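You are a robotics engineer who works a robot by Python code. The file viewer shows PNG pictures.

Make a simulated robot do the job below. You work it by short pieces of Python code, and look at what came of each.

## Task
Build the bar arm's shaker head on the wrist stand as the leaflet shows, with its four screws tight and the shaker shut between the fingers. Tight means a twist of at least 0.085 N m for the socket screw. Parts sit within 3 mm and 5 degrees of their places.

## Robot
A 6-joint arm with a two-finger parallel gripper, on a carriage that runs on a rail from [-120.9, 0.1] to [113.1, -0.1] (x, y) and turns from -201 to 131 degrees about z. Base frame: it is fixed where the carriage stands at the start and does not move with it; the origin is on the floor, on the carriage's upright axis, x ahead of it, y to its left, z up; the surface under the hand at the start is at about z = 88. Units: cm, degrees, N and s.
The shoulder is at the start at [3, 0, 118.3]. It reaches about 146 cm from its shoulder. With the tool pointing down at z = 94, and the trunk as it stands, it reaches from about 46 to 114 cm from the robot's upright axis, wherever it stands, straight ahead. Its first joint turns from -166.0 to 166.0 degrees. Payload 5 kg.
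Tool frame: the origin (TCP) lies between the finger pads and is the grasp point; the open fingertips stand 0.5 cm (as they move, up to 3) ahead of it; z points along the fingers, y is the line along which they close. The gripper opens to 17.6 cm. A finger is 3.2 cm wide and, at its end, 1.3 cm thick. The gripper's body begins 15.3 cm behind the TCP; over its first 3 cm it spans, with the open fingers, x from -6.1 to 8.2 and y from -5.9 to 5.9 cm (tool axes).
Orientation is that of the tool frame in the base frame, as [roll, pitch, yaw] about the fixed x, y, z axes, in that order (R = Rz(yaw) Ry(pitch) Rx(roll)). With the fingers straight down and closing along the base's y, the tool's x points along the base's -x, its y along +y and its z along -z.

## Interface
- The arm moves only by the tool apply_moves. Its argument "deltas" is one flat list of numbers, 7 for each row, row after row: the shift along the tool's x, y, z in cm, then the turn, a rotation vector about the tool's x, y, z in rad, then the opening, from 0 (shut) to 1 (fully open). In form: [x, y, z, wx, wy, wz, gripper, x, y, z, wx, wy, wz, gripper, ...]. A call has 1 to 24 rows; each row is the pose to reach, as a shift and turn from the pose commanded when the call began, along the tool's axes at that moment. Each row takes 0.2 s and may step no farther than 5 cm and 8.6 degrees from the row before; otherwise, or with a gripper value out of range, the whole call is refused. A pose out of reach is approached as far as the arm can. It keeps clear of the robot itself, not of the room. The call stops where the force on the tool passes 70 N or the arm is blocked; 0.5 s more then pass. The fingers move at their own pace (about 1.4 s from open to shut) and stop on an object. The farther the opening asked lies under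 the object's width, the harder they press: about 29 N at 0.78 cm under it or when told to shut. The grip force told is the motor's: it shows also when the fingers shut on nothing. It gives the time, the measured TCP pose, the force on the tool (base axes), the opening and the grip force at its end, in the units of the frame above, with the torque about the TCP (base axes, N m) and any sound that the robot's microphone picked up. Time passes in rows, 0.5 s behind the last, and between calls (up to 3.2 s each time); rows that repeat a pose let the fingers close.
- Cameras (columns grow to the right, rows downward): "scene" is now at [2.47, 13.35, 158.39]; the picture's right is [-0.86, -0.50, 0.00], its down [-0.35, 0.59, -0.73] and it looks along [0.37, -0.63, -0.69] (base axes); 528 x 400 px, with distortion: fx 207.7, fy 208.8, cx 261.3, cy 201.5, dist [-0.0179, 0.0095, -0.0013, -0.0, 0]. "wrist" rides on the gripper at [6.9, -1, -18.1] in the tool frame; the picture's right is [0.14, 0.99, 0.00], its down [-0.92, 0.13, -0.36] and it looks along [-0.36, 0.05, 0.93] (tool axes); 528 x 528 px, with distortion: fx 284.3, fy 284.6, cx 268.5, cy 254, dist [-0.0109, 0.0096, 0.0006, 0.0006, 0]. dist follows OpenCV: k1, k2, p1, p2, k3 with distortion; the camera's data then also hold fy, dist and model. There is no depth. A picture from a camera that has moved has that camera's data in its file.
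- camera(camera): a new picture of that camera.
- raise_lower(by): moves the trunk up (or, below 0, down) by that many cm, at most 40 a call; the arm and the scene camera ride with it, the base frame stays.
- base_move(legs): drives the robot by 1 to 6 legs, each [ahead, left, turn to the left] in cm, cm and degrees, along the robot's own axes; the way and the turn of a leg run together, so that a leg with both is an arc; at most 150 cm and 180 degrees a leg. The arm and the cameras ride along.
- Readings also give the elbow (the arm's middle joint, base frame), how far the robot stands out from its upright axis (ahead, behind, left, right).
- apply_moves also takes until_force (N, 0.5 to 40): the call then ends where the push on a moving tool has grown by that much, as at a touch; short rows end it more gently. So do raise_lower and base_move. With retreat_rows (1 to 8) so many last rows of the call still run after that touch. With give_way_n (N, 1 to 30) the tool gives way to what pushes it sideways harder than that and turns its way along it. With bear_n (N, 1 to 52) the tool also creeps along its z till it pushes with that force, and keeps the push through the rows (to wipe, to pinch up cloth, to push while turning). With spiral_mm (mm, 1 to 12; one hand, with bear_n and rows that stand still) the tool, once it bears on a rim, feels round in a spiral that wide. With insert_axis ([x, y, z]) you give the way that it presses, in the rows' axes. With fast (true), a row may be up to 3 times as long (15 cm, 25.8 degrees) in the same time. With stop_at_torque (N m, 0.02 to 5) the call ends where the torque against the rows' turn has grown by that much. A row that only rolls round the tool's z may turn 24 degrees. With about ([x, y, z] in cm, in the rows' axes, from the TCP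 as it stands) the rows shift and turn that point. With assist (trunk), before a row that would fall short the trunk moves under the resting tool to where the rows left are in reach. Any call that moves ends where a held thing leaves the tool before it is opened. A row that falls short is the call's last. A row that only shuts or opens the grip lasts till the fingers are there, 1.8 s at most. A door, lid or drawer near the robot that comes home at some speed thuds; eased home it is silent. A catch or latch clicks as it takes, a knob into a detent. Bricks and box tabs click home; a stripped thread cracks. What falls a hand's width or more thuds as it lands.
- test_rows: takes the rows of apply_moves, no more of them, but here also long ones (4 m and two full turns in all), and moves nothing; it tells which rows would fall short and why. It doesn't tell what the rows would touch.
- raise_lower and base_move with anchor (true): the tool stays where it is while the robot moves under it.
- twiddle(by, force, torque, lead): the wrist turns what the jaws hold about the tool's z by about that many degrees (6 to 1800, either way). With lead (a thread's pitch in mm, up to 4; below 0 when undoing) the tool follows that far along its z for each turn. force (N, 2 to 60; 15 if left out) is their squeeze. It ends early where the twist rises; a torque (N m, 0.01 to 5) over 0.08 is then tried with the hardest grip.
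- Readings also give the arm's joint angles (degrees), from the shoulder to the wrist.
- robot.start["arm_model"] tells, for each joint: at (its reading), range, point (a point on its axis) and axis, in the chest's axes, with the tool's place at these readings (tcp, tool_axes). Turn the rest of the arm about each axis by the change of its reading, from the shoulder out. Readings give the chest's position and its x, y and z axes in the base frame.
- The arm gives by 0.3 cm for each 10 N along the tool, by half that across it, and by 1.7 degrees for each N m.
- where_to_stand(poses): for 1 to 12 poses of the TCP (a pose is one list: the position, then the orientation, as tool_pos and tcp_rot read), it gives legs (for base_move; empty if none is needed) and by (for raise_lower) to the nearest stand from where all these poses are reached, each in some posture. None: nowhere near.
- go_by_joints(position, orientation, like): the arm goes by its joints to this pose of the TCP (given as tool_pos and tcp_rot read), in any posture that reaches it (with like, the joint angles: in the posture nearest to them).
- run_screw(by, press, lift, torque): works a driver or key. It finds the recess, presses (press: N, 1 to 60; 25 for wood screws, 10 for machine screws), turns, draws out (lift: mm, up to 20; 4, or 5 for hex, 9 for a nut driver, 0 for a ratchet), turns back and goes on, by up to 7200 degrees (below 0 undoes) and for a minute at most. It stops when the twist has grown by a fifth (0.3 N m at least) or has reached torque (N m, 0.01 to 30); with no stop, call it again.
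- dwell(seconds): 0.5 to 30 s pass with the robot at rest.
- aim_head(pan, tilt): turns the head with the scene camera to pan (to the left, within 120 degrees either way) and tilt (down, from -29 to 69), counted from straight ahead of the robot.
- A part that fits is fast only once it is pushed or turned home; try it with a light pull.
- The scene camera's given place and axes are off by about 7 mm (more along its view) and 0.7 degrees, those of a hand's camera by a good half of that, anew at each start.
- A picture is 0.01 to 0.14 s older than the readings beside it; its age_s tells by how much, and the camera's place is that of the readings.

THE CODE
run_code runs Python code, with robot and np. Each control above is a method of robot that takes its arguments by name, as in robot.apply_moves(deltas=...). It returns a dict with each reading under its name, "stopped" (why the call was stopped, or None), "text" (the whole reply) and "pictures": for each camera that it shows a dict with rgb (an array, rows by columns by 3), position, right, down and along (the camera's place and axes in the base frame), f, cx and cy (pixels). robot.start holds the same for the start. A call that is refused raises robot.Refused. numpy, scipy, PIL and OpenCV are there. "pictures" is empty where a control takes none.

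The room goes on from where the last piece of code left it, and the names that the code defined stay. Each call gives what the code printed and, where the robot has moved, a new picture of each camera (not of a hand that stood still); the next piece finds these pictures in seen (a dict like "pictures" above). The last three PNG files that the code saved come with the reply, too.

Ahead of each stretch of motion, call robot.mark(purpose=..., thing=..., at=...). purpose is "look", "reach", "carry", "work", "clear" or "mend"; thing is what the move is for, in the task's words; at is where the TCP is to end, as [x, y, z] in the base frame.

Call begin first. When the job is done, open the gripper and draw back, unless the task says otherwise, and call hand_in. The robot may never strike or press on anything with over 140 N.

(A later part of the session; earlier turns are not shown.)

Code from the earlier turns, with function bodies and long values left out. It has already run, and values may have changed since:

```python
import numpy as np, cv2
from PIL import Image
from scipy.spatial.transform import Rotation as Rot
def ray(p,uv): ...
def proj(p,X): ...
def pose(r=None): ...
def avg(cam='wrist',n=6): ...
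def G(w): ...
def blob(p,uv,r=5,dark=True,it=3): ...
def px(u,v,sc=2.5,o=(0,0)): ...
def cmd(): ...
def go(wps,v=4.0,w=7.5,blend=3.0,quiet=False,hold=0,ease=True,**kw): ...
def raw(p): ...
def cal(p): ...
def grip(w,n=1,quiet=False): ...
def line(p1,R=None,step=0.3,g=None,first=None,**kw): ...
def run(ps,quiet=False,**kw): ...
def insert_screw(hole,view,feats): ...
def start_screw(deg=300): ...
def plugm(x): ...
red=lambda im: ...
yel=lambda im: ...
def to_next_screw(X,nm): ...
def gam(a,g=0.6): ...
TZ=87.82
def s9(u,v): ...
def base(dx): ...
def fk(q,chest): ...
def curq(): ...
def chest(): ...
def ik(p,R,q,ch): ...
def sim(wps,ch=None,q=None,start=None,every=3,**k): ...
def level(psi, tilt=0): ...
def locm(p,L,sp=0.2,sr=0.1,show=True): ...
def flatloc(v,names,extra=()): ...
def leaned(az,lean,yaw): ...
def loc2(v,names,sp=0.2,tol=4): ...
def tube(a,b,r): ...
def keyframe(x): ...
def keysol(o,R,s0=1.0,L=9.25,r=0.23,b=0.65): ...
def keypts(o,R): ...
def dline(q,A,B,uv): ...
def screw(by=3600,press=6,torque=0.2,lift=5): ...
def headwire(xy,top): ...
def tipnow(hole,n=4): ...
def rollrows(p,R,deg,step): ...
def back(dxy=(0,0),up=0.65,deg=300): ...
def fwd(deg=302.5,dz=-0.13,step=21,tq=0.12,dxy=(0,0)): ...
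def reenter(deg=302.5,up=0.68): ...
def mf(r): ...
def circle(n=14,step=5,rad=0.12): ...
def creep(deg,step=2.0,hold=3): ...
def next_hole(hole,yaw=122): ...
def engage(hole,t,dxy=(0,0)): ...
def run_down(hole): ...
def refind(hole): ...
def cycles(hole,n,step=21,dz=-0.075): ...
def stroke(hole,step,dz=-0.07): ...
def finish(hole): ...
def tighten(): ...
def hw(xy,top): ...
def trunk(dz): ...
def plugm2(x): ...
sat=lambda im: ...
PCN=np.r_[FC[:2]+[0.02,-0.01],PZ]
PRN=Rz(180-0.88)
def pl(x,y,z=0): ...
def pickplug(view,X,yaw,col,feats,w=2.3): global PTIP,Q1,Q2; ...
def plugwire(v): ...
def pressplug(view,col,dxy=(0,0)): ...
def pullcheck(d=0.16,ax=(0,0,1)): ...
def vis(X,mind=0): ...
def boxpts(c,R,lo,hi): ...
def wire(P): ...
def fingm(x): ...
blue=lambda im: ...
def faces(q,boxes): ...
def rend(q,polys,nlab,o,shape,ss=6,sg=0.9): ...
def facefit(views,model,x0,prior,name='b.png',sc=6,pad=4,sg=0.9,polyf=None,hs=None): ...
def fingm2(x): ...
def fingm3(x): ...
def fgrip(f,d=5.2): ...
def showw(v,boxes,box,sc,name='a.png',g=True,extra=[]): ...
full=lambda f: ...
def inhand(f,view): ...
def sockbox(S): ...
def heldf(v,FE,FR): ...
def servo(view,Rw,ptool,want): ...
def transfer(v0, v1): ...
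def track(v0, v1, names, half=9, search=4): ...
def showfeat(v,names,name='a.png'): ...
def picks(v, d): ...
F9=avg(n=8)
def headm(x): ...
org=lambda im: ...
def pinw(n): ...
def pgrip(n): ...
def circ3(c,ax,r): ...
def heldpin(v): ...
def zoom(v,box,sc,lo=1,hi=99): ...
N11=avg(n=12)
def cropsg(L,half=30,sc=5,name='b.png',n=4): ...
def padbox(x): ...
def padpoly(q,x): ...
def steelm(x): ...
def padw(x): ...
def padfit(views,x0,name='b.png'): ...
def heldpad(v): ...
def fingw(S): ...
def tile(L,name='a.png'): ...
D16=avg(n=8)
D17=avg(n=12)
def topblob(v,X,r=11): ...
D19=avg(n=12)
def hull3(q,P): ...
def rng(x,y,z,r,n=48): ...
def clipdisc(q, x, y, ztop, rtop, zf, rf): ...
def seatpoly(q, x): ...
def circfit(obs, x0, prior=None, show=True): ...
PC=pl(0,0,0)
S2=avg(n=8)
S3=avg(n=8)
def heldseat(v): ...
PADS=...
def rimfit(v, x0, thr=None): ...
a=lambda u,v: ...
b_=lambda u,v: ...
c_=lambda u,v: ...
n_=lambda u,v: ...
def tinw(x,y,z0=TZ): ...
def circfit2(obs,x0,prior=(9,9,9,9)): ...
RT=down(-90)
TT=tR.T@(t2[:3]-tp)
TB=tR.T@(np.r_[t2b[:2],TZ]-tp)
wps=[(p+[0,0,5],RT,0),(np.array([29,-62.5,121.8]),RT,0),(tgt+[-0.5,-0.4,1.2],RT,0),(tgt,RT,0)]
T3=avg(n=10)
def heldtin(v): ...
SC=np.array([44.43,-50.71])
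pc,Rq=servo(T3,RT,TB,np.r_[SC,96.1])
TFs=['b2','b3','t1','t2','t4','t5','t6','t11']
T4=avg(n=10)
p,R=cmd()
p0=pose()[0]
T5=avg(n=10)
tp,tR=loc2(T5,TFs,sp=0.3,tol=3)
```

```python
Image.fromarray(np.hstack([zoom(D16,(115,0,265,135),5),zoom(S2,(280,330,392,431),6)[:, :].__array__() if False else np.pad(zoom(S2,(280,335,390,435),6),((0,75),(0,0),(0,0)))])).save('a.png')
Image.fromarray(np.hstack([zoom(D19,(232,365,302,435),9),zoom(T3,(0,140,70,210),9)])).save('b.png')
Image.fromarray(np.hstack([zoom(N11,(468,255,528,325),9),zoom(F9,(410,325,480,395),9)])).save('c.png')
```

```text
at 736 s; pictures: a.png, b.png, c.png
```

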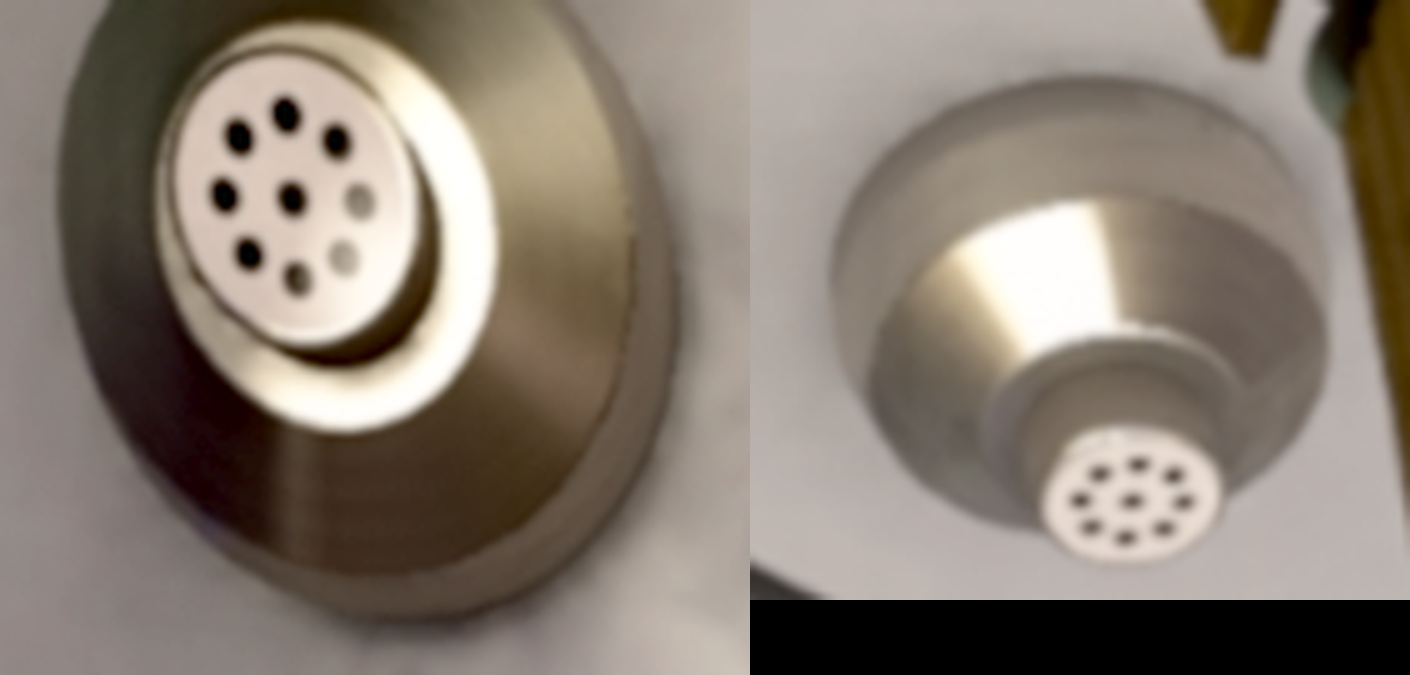

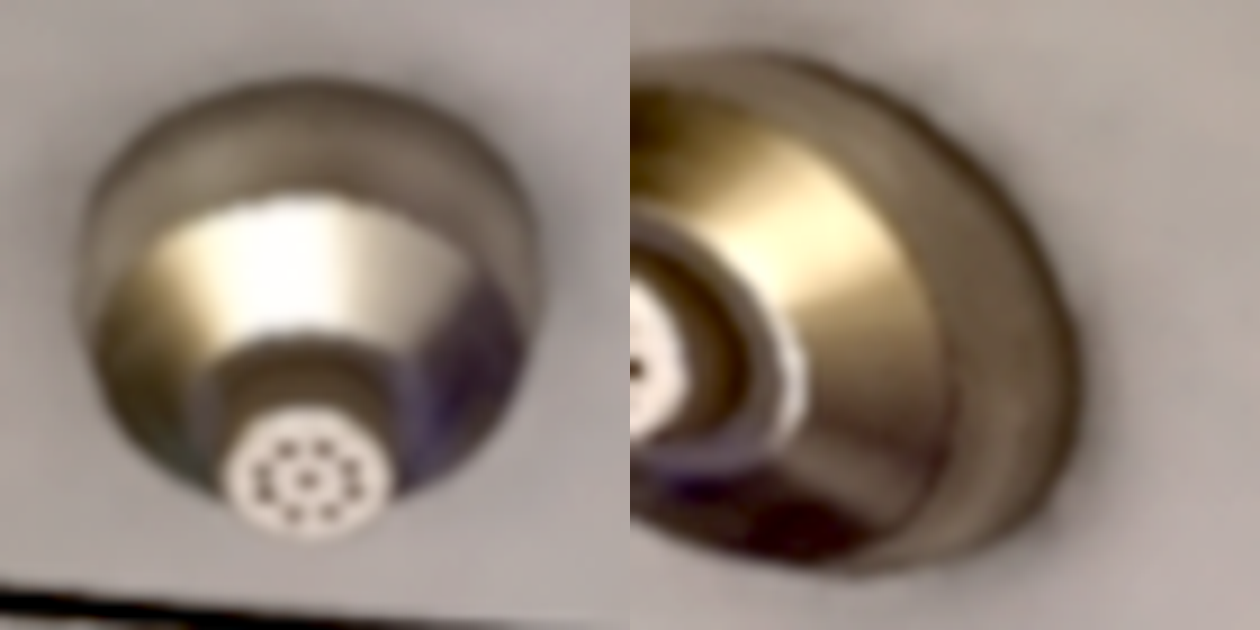

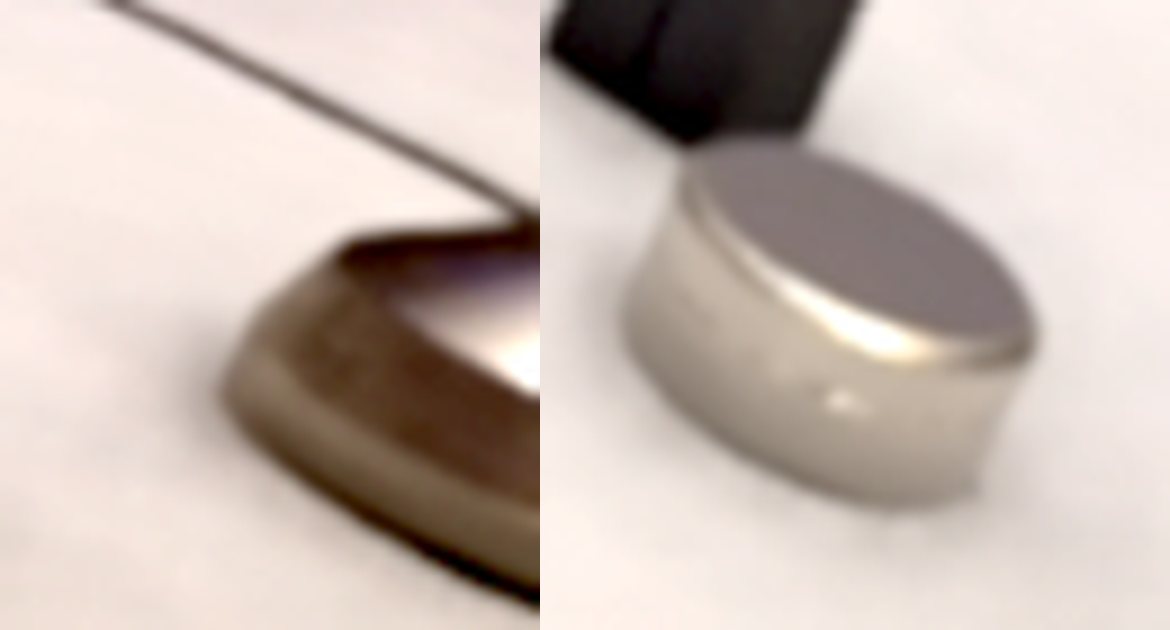

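```python
A_=lambda u,v:(D16,px(u,v,5,(115,0))); B_=lambda u,v:(S2,px(u-750,v,6,(280,335))); C_=lambda u,v:(D19,px(u,v,9,(232,365))); E_=lambda u,v:(T3,px(u-630,v,9,(0,140))); G_=lambda u,v:(N11,px(u,v,9,(468,255))); H_=lambda u,v:(F9,px(u-540,v,9,(410,325)))
print('top'); lt=circfit2([A_(172,185),A_(215,82),A_(285,52),A_(375,105),A_(418,210),A_(385,310),A_(305,345),A_(215,295),B_(1042,500),B_(1135,425),B_(1225,495),B_(1125,565),C_(222,478),C_(308,405),C_(393,478),C_(308,545),E_(688,372)],[2.6,-55.2,94,1.7])
print('neck foot'); ln=circfit2([A_(438,240),A_(410,330),A_(330,366),B_(1027,440),B_(1060,380),B_(1125,362),B_(1195,385),C_(222,410),C_(305,347),C_(385,400),E_(750,370),E_(700,275)],[lt[0],lt[1],92.5,1.7],prior=[.03,.03,9,9])
print('shoulder'); ls=circfit2([A_(498,250),A_(450,385),A_(345,435),A_(230,380),A_(158,190),A_(300,20),A_(420,80),B_(1010,378),B_(1125,322),C_(305,330),E_(806,380),E_(720,250)],[lt[0],lt[1],92.3,2.4],prior=[.03,.03,9,9])
print('cone foot'); lc=circfit2([A_(633,250),A_(590,440),A_(500,535),A_(360,575),A_(600,80),B_(880,340),B_(970,235),B_(1110,195),B_(1260,240),B_(1320,330),C_(100,330),C_(200,215),C_(310,190),C_(440,225),E_(950,380),E_(860,200),E_(740,105),G_(340,250),G_(440,345)],[lt[0],lt[1],90.3,4.3],prior=[.03,.03,9,9])
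print('skirt'); lb=circfit2([A_(682,300),A_(640,470),A_(540,580),A_(400,622),B_(835,260),B_(920,130),B_(1090,72),B_(1250,130),C_(85,210),C_(180,112),C_(310,75),C_(450,112),E_(1085,380),E_(1000,180),E_(850,75),G_(222,400),G_(330,500),G_(460,578)],[lt[0],lt[1],TZ,4.8],prior=[.03,.03,0.01,9])
LW=lambda dx=(0,0,0):[circ3(np.array(c[:3])+dx,[0,0,1],c[3]) for c in [lt,ln,ls,lc,lb]]
showw(S2,[],(280,335,390,435),7,name='a.png',extra=LW())
Image.fromarray(np.hstack([zoom(D17,(295,140,375,220),7),zoom(S3,(420,280,500,360),7)])).save('b.png')
```

```text
top
[  2.03 -54.93  92.87   1.61] rms px 0.6077114113522163
neck foot
[  2.02 -54.92  91.55   1.61] rms px 0.459641950054127
shoulder
[  2.07 -54.94  91.53   2.4 ] rms px 0.7573195701729944
cone foot
[  2.02 -54.88  90.36   4.24] rms px 0.7951507157314217
skirt
[  2.01 -54.91  87.82   4.78] rms px 0.6053272310771304
at 736 s; pictures: a.png, b.png
```

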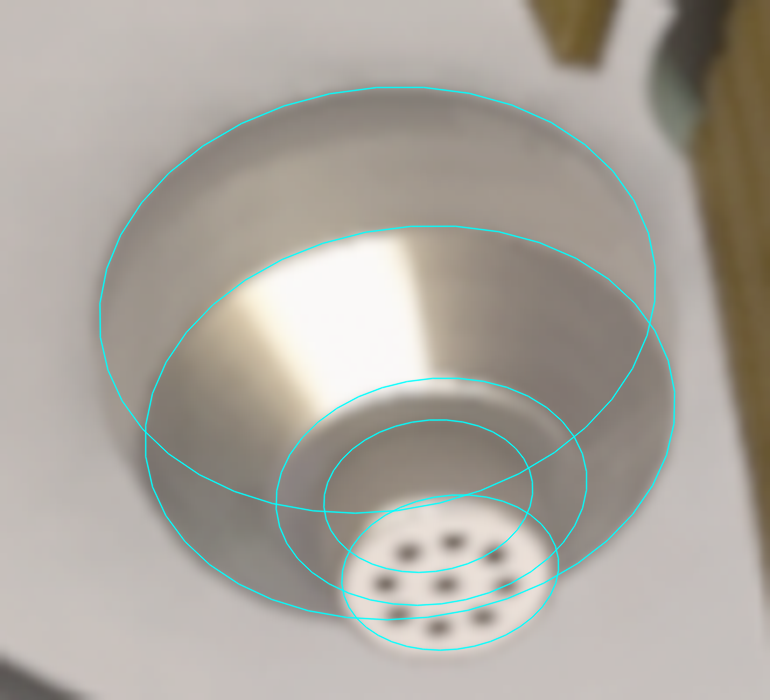

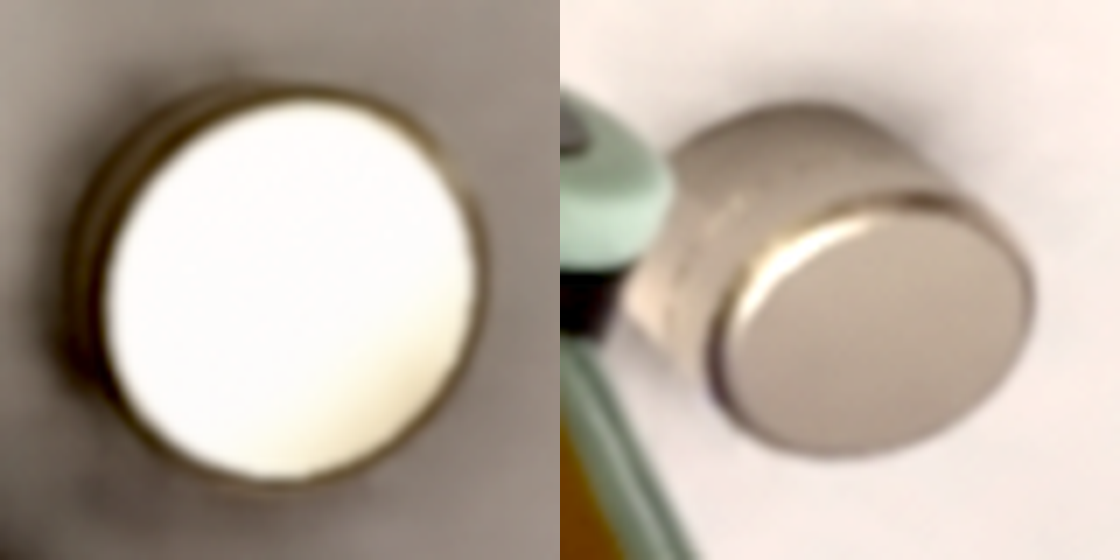

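```python
I_=lambda u,v:(D17,px(u,v,7,(295,140))); J_=lambda u,v:(S3,px(u-560,v,7,(420,280)))
print('cap top'); ct=circfit2([I_(106,300),I_(170,155),I_(305,98),I_(430,150),I_(477,280),I_(410,420),I_(280,483),I_(155,430),J_(730,350),J_(810,250),J_(930,208),J_(1025,290),J_(960,405),J_(830,455),H_(700,165),H_(770,135),H_(900,178),H_(1020,300),H_(950,340),H_(800,265)],[17.2,-55.9,90,1.9])
print('cap foot'); cb=circfit2([I_(70,300),I_(110,155),I_(220,85),J_(680,150),J_(800,100),J_(870,125),H_(622,320),H_(700,420),H_(800,485),H_(900,510),H_(975,490)],[ct[0],ct[1],TZ,2.0],prior=[.03,.03,0.01,9])
robot.mark(purpose='clear',thing='tin',at=[44.4,-50.6,114.5])
p,R=cmd(); r=run([(p+[0,0,-0.03],R,G(10.0))],quiet=True)
kl=np.r_[lt[:2],91.75+2.95]
robot.mark(purpose='reach',thing='strainer lid',at=kl.round(1).tolist())
wps=[(p+[0,0,4.6],RT,G(10.0)),(np.array([31,-52.0,114.5]),RT,G(8.0)),(kl+[1.5,0,7.5],RT,G(4.8)),(kl+[0,0,3.0],RT,G(4.8))]
sim(wps+[(kl,RT,0)],v=3.4,w=6,blend=1.5,every=4)
r=go(wps,v=3.4,w=6,blend=1.5)
L1=avg(n=8); L1['fit']=raw(L1)
showw(L1,[],(190,150,350,310),6,extra=LW())
```

```text
cap top
[ 16.57 -55.52  90.09   1.84] rms px 1.348127004549844
cap foot
[ 16.57 -55.51  87.82   1.95] rms px 0.9299464253343503
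0 [ 44.4 -50.6 112.3] [39. 36. 95. -0. 50. 51.] step 1 
4 [ 33.9 -51.7 114.6] [ 45.  30. 104.  -0.  47.  45.] step 3 
8 [ 21.4 -53.  110.2] [ 53.  28. 115.  -0.  37.  37.] step 3 
12 [  9.3 -54.3 104.8] [ 63.  29. 124.  -0.  28.  27.] step 3 
16 [  2.  -54.9  96. ] [ 70.  35. 129.  -0.  16.  20.] step 3 
17 [  2.  -54.9  94.7] [ 70.  36. 129.  -0.  15.  20.] step 1 
max step 3.7939018981132016
{'time': 740.8, 'stopped': None, 'tool_pos': [2.14, -54.95, 97.78], 'tcp_rot': [180.0, 0.3, 90.1], 'ft_force': [-0.6, 0.4, 0.3], 'moment': [-0.03, 0.0, -0.01], 'width': 4.81, 'gripper_force': 0.1, 'joint angles': [70.0, 33.5, 0.0, 128.6, 0.1, 17.6, 19.8]}
  > joints allow a turn about the tool's z of: [150.0, -190.0]
at 741 s; pictures: scene, wrist, a.png
```

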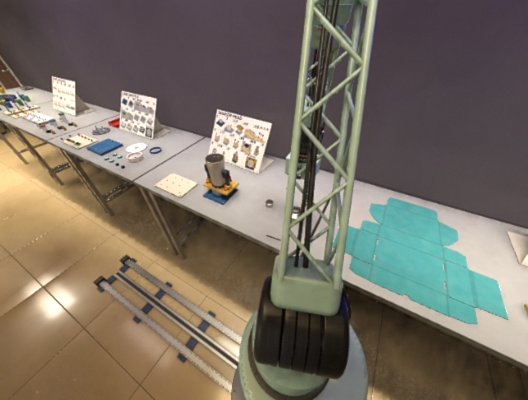

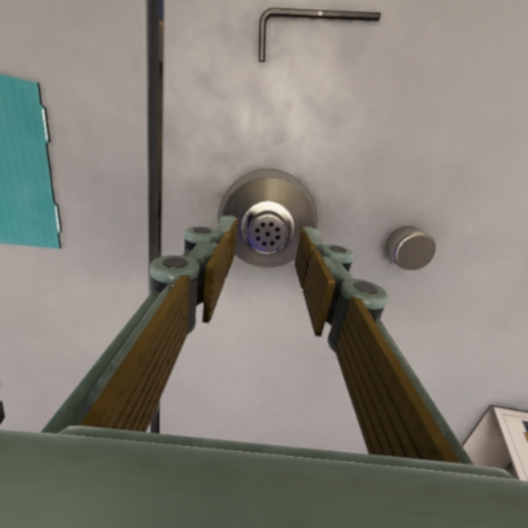

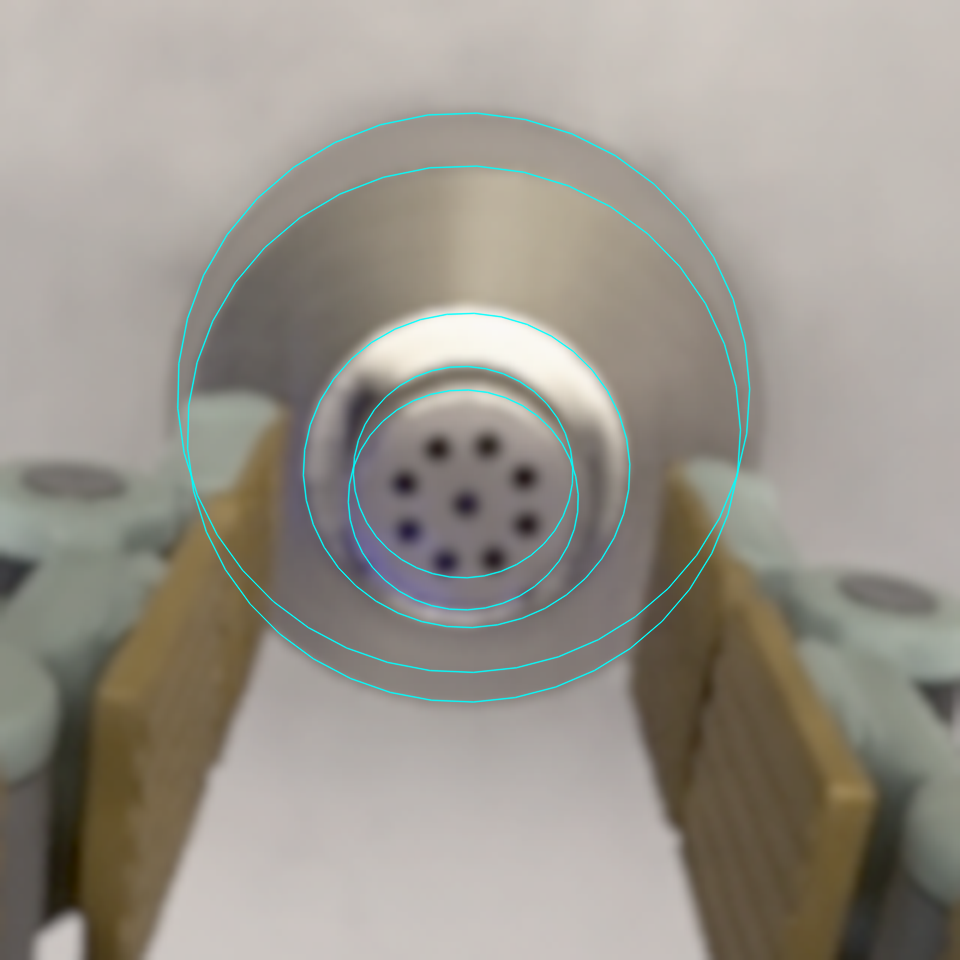

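```python
kl=np.r_[lt[:2]+[0.03,-0.03],91.75+2.95]
pc,Rq=servo(L1,RT,np.zeros(3),kl); p,R=cmd()
r=line(pc,R=Rq,step=0.6,g=G(4.4),first=np.r_[pc[:2],p[2]-0.5],until_force=5,quiet=True)
r=grip(2.7,quiet=True); r=grip(0)
L2=avg(n=10); L2['fit']=raw(L2)
showw(L2,[],(190,160,350,320),6,extra=LW([0.03,-0.03,0]))
def lidhole(v,X):
    q=cal(v); b=blob(v,proj(q,X)[0],3.2,True,6); d=ray(q,b); return q['position']+d*(X[2]-q['position'][2])/d[2]
X=lidhole(L2,np.r_[kl[:2],lt[2]]); tp,tR=raw(L2); LT=tR.T@(X-tp); LB=tR.T@(np.r_[X[:2],TZ]-tp); print(X,LT,LB)
```

```text
{'time': 742.9, 'stopped': "stopped in row 6: the force on the tool changed by as much as was asked; the commanded pose now lies on the row's line, as far along as the tool got", 'tool_pos': [2.06, -54.92, 94.87], 'tcp_rot': [-179.8, -0.1, 90.1], 'ft_force': [0.9, 0.0, -0.1], 'moment': [-0.01, 0.02, -0.02], 'width': 4.42, 'gripper_force': 0.1, 'joint angles': [69.8, 36.4, 0.0, 128.8, -0.4, 15.0, 20.5]}
  > joints allow a turn about the tool's z of: [150.0, -190.0]
  > stopped in row 6: the force on the tool changed by as much as was asked; the commanded pose now lies on the row's line, as far along as the tool got
{'time': 745.1, 'stopped': None, 'tool_pos': [2.08, -54.94, 94.9], 'tcp_rot': [-179.9, -0.1, 90.1], 'ft_force': [-0.6, 0.0, -0.4], 'moment': [0.15, 0.06, -0.01], 'width': 3.34, 'gripper_force': 28.4, 'joint angles': [69.8, 36.4, 0.0, 128.7, -0.4, 15.0, 20.5]}
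  > mean force: [0.02, -0.16, 0.55]
  > joints allow a turn about the tool's z of: [150.0, -190.0]
[  2.06 -55.    92.87] [-0.07  0.01  1.94] [-0.08  0.02  6.99]
at 745 s; pictures: scene, wrist, a.png
```

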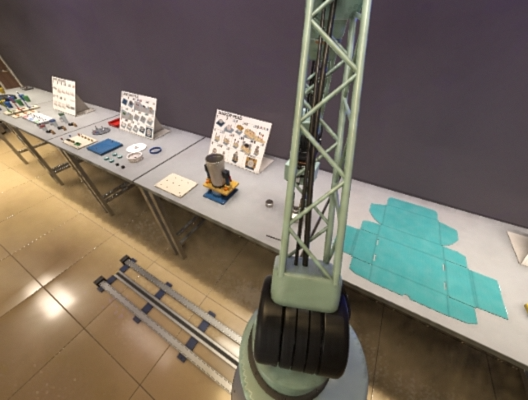

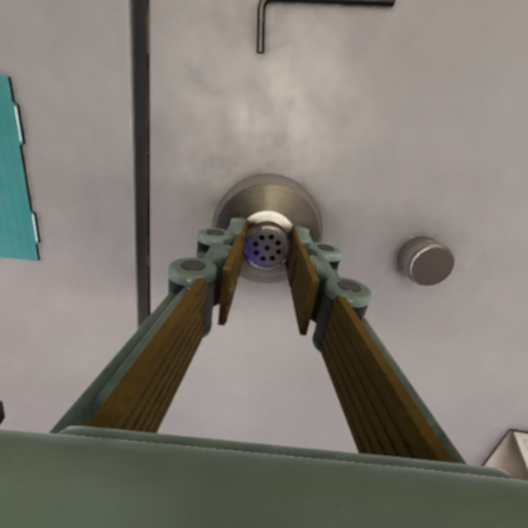

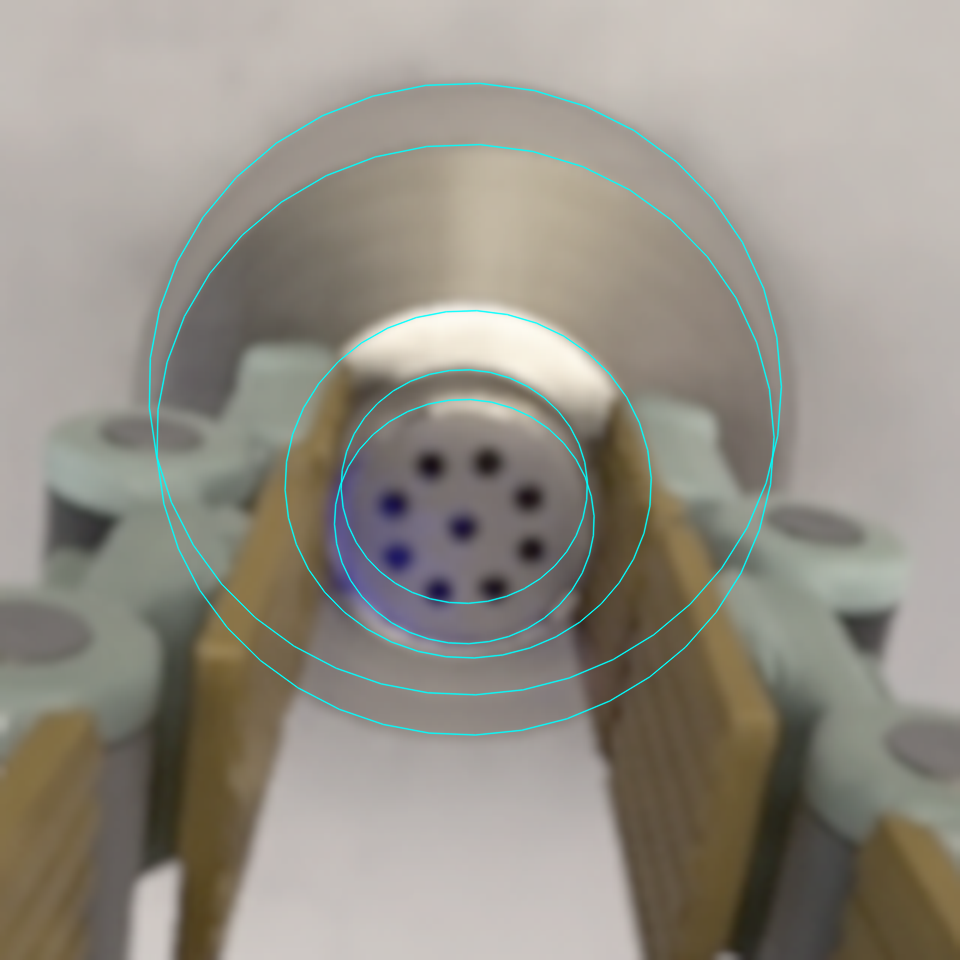

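```python
Image.fromarray(zoom(L2,(200,165,335,295),8)).save('a.png')
def tri2(L):
    A=np.zeros((3,3)); b=np.zeros(3)
    for v,uv in L:
        q=cal(v); d=ray(q,uv); M=np.eye(3)-np.outer(d,d); A+=M; b+=M@q['position']
    return np.linalg.solve(A,b)
L=[A_(292,199),B_(1132,501),C_(308,480),(L1,px(466,504,6,(190,150))),(L2,px(462,527,6,(190,160)))]
print(tri2(L))
# ring of eight holes: its size in two views at known heights gives the top's height
def ringsize(v,pts):
    q=cal(v); out=[]
    for z in (92.0,94.0):
        P=[]
        for uv in pts:
            b=blob(v,uv,3.0,True,6); d=ray(q,b); P.append(q['position']+d*(z-q['position'][2])/d[2])
        P=np.array(P); out.append(np.r_[P.mean(0),np.linalg.norm(P-P.mean(0),axis=1).mean()])
    return np.array(out)
print(ringsize(L2,[px(u,v,6,(190,160)) for u,v in [(430,465),(487,462),(528,497),(531,550),(494,587),(438,590),(397,556),(393,505)]]).round(3))
print(ringsize(D16,[px(u,v,5,(115,0)) for u,v in [(286,115),(336,142),(360,202),(344,258),(297,279),(248,254),(224,195),(238,137)]]).round(3))
print(ringsize(S2,[px(u-750,v,6,(280,335)) for u,v in [(1139,464),(1174,475),(1185,502),(1164,528),(1126,538),(1091,527),(1081,500),(1101,473)]]).round(3))
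```

```text
[  2.02 -54.91  93.03]
[[  2.09 -55.32  92.     0.94]
 [  1.99 -54.59  94.     0.85]]
[[  1.61 -54.86  92.     0.94]
 [  2.39 -54.98  94.     0.86]]
[[  1.11 -55.94  92.     0.94]
 [  2.74 -53.87  94.     0.85]]
at 745 s; pictures: a.png
```

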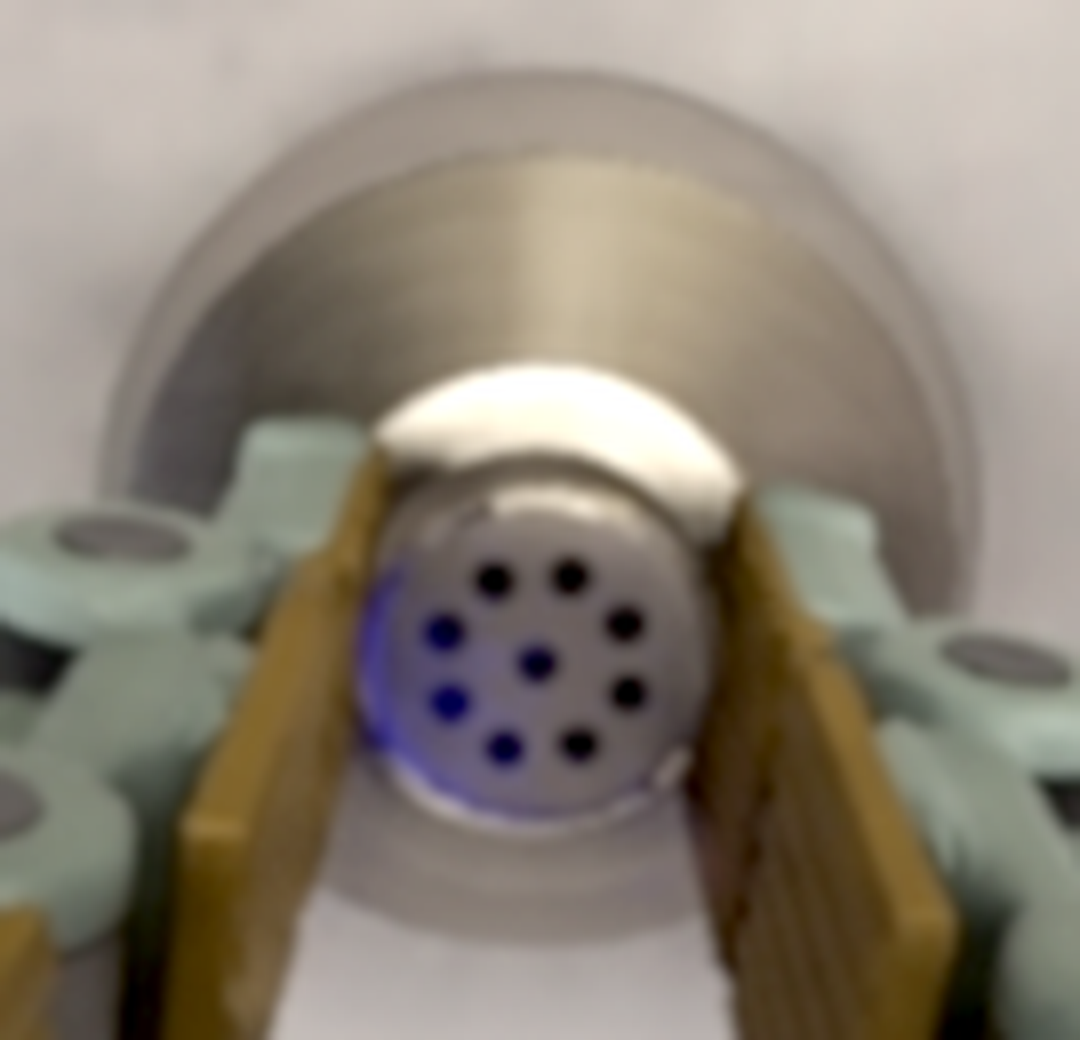

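```python
O=(200,165)
sk=circfit2([(L2,px(u,v,8,O)) for u,v in [(100,490),(125,370),(540,945),(330,895),(700,915),(982,520),(975,600),(965,400)]],[2.04,-54.94,88.7,4.75],prior=[9,9,0.3,0.1])
sk2=circfit2([(L2,px(u,v,8,O)) for u,v in [(540,66),(350,118),(200,245),(720,112),(870,235)]],[2.04,-54.94,TZ,4.75],prior=[9,9,0.01,0.1])
X=lidhole(L2,np.r_[kl[:2],93.05]); tp,tR=raw(L2); LT=tR.T@(X-tp); LB=tR.T@(np.r_[X[:2],TZ]-tp); print(X,LT,LB)
showw(L2,[],(200,165,335,295),7,extra=[circ3(np.r_[X[:2],TZ],[0,0,1],4.8),circ3(np.r_[X[:2],TZ+0.9],[0,0,1],4.8)])
```

```text
[  2.08 -55.15  88.84   4.84] rms px 0.11027662657214546
[  2.03 -54.83  87.82   4.65] rms px 0.3150857779177996
[  2.05 -54.93  93.05] [-0.01  0.    1.76] [-0.01  0.01  6.99]
at 745 s; pictures: a.png
```

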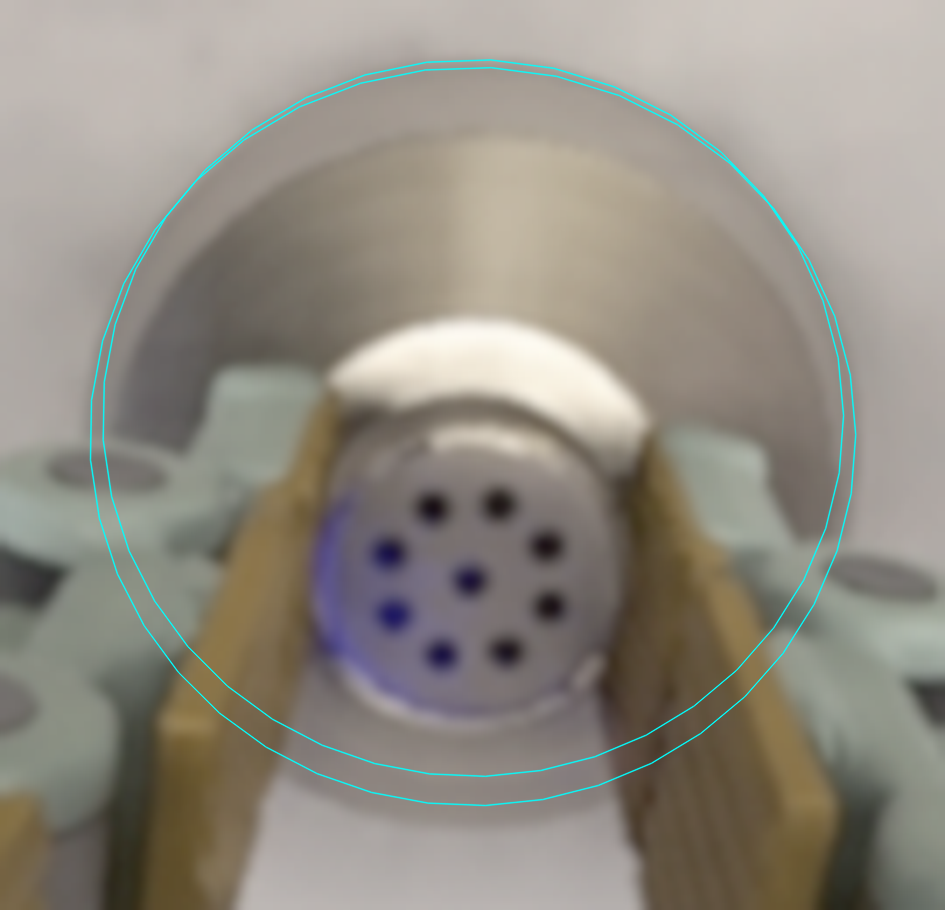

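```python
LB=np.array([-0.01,0.0,6.99]); TOP=np.array([44.44,-50.69,110.2])
tgt=TOP+[0,0,0.8]-RT@LB
robot.mark(purpose='carry',thing='strainer lid',at=[44.44,-50.68,115.9])
p,R=cmd()
wps=[(p+[0,0,5],RT,0),(np.array([30,-52.2,119.0]),RT,0),(tgt+[-0.5,0,1.2],RT,0),(tgt,RT,0)]
r=go(wps,v=3.0,w=6,blend=1.5,hold=2)
L3=avg(n=10); L3['fit']=raw(L3); tp,tR=loc2(L3,TFs,sp=0.3,tol=4); print('skirt',tp+tR@LB,TOP,np.degrees(Rot.from_matrix(tR@RT.T).as_rotvec()))
print('top hole in tool',tR.T@(lidhole(L3,tp+tR@LT)-tp),LT)
Image.fromarray(zoom(L3,(190,130,350,300),6)).save('a.png')
```

```text
{'time': 749.7, 'stopped': None, 'tool_pos': [44.52, -50.6, 117.69], 'tcp_rot': [179.9, 0.2, 90.0], 'ft_force': [-0.7, 0.4, 0.2], 'moment': [0.01, -0.01, 0.02], 'width': 3.34, 'gripper_force': 27.7, 'joint angles': [38.9, 33.2, 0.0, 92.1, -0.2, 54.5, 51.1]}
  > mean force: [0.41, -0.03, -1.27]
  > joints allow a turn about the tool's z of: [120.0, -220.0]
['b2', 'b3', 't1', 't2', 't4', 't5', 't6', 't11']
fit [ 44.5  -50.63 117.85] d [ 0.05 -0.01  0.1 ] [-0.   -0.01  0.03] [0.02 0.06 0.04 0.02 0.06 0.06 0.03 0.06]
skirt [ 44.51 -50.67 110.86] [ 44.44 -50.69 110.2 ] [-0.25 -0.09  0.02]
top hole in tool [-0.02 -0.01  1.76] [-0.01  0.    1.76]
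at 750 s; pictures: scene, wrist, a.png
```

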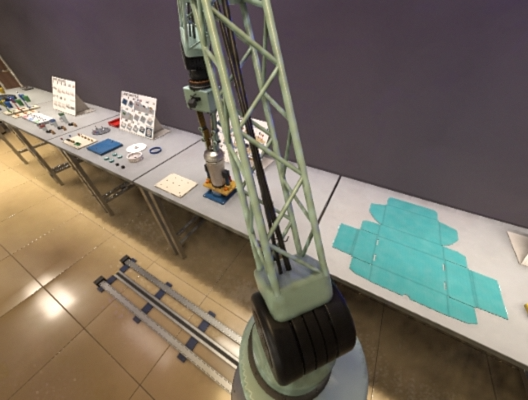

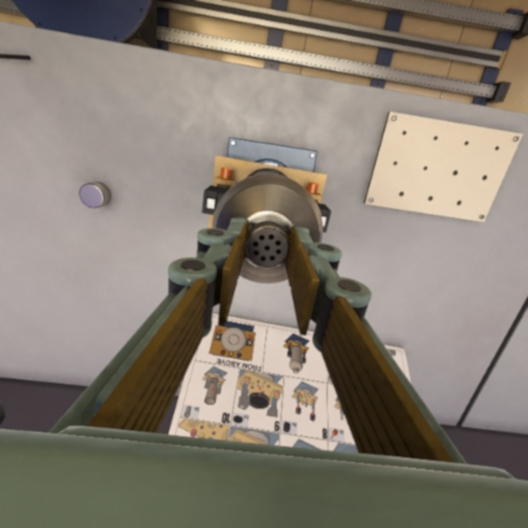

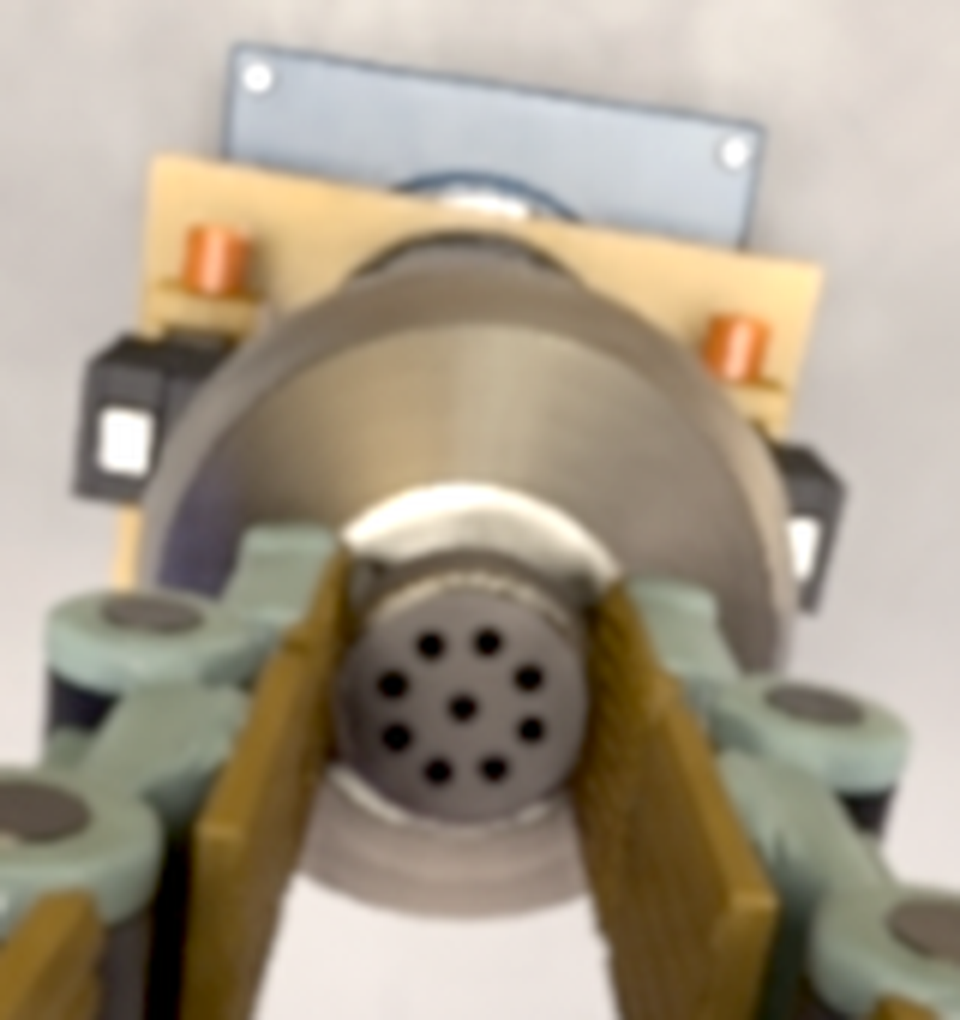

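```python
robot.mark(purpose='work',thing='strainer lid',at=[44.44,-50.68,115.9])
p,R=cmd(); p0=pose()[0]
r=line(p+[-0.06,-0.02,-3.0],step=0.15,first=p+[-0.06,-0.02,-0.15],until_force=6); print(pose()[0]-p0)
L4=avg(n=10); transfer(L3,L4); tp,tR=loc2(L4,TFs,sp=0.3,tol=3); print('skirt',tp+tR@LB,'top hole in tool',tR.T@(lidhole(L4,tp+tR@LT)-tp))
Image.fromarray(np.hstack([zoom(v,(200,150,340,300),5) for v in [L3,L4]])).save('a.png')
```

```text
{'time': 753.4, 'stopped': "stopped in row 16: the force on the tool changed by as much as was asked; the commanded pose now lies on the row's line, as far along as the tool got", 'tool_pos': [44.46, -50.61, 115.9], 'tcp_rot': [-180.0, 0.1, 90.0], 'ft_force': [0.8, 0.8, -0.4], 'moment': [0.03, 0.03, -0.02], 'width': 3.34, 'gripper_force': 27.7, 'joint angles': [39.0, 34.1, 0.0, 93.0, -0.2, 52.9, 51.0]}
  > joints allow a turn about the tool's z of: [120.0, -220.0]
  > heard: snap
  > stopped in row 16: the force on the tool changed by as much as was asked; the commanded pose now lies on the row's line, as far along as the tool got
[-0.06 -0.01 -1.79]
['b2', 'b3', 't1', 't2', 't4', 't5', 't6', 't11']
fit [ 44.42 -50.62 115.93] d [ 0.03  0.   -0.01] [-0.01 -0.01 -0.02] [0.15 0.17 0.01 0.07 0.02 0.02 0.08 0.01]
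skirt [ 44.42 -50.65 108.94] top hole in tool [-0.02 -0.01  1.76]
at 753 s; pictures: scene, wrist, a.png
```

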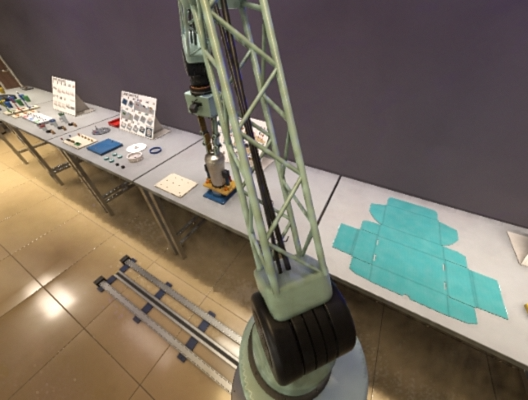

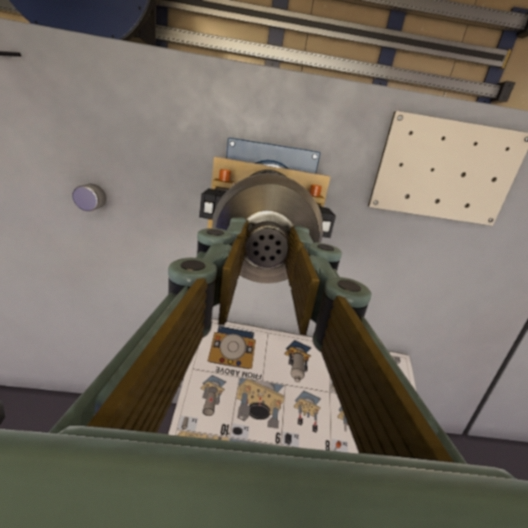

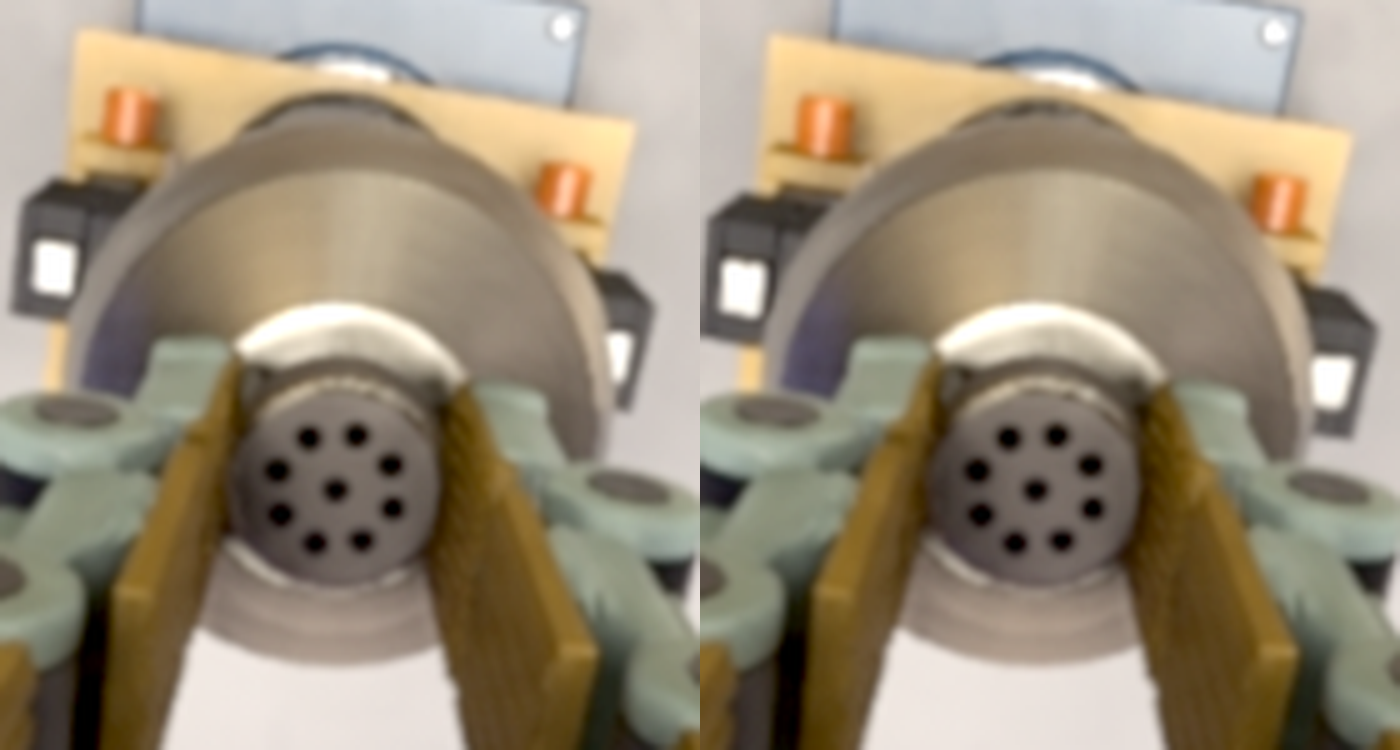

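```python
p,R=cmd(); p0=pose()[0]
r=line(p+[0,0,-0.9],step=0.12,until_force=14); print(pose()[0]-p0)
f=pullcheck(0.18)
```

```text
{'time': 755.4, 'stopped': "stopped in row 7: the force on the tool changed by as much as was asked; the commanded pose now lies on the row's line, as far along as the tool got", 'tool_pos': [44.47, -50.62, 115.9], 'tcp_rot': [179.9, 0.2, 90.0], 'ft_force': [0.3, 0.0, 1.0], 'moment': [0.0, -0.01, 0.04], 'width': 3.34, 'gripper_force': 27.9, 'joint angles': [39.0, 34.0, 0.0, 93.1, -0.2, 52.7, 51.1]}
  > joints allow a turn about the tool's z of: [120.0, -220.0]
  > stopped in row 7: the force on the tool changed by as much as was asked; the commanded pose now lies on the row's line, as far along as the tool got
[ 0.01 -0.01  0.  ]
pull [-0.14  0.18 -2.37] [0.   0.   0.01]
at 756 s; pictures: scene, wrist
```

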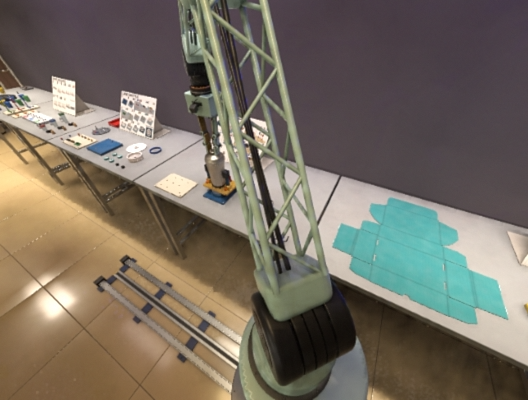

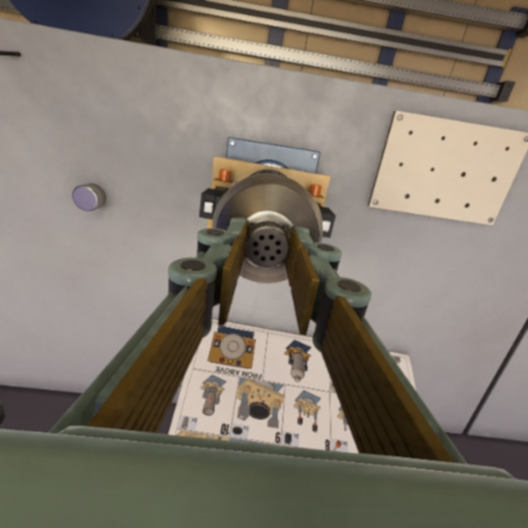

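```python
robot.mark(purpose='clear',thing='strainer lid',at=[44.4,-50.6,119])
p,R=cmd(); r=run([(p+[0,0,-0.12],R,0),(p+[0,0,-0.1],R,G(4.6))],quiet=True); r=grip(4.8,quiet=True)
kc=np.r_[ct[:2],88.6+2.9]
robot.mark(purpose='reach',thing='cap',at=kc.round(1).tolist())
wps=[(p+[0,0,3.6],RT,G(4.8)),(np.array([33,-52.5,118.0]),RT,G(5.4)),(kc+[1.0,0,8.0],RT,G(5.4)),(kc+[0,0,3.4],RT,G(5.4))]
r=go(wps,v=3.4,w=6,blend=1.5)
C8=avg(n=8); C8['fit']=raw(C8)
CW=lambda dx=(0,0,0):[circ3(np.array(c[:3])+dx,[0,0,1],c[3]) for c in [ct,cb]]
showw(C8,[],(220,185,320,285),9,extra=CW())
```

```text
{'time': 761.6, 'stopped': None, 'tool_pos': [16.62, -55.54, 94.86], 'tcp_rot': [179.8, 0.1, 90.2], 'ft_force': [0.0, -0.9, 0.5], 'moment': [-0.02, 0.0, 0.0], 'width': 5.37, 'gripper_force': 0.0, 'joint angles': [58.1, 39.0, 0.0, 120.1, 0.3, 20.8, 31.4]}
  > joints allow a turn about the tool's z of: [140.0, -200.0]
at 762 s; pictures: scene, wrist, a.png
```

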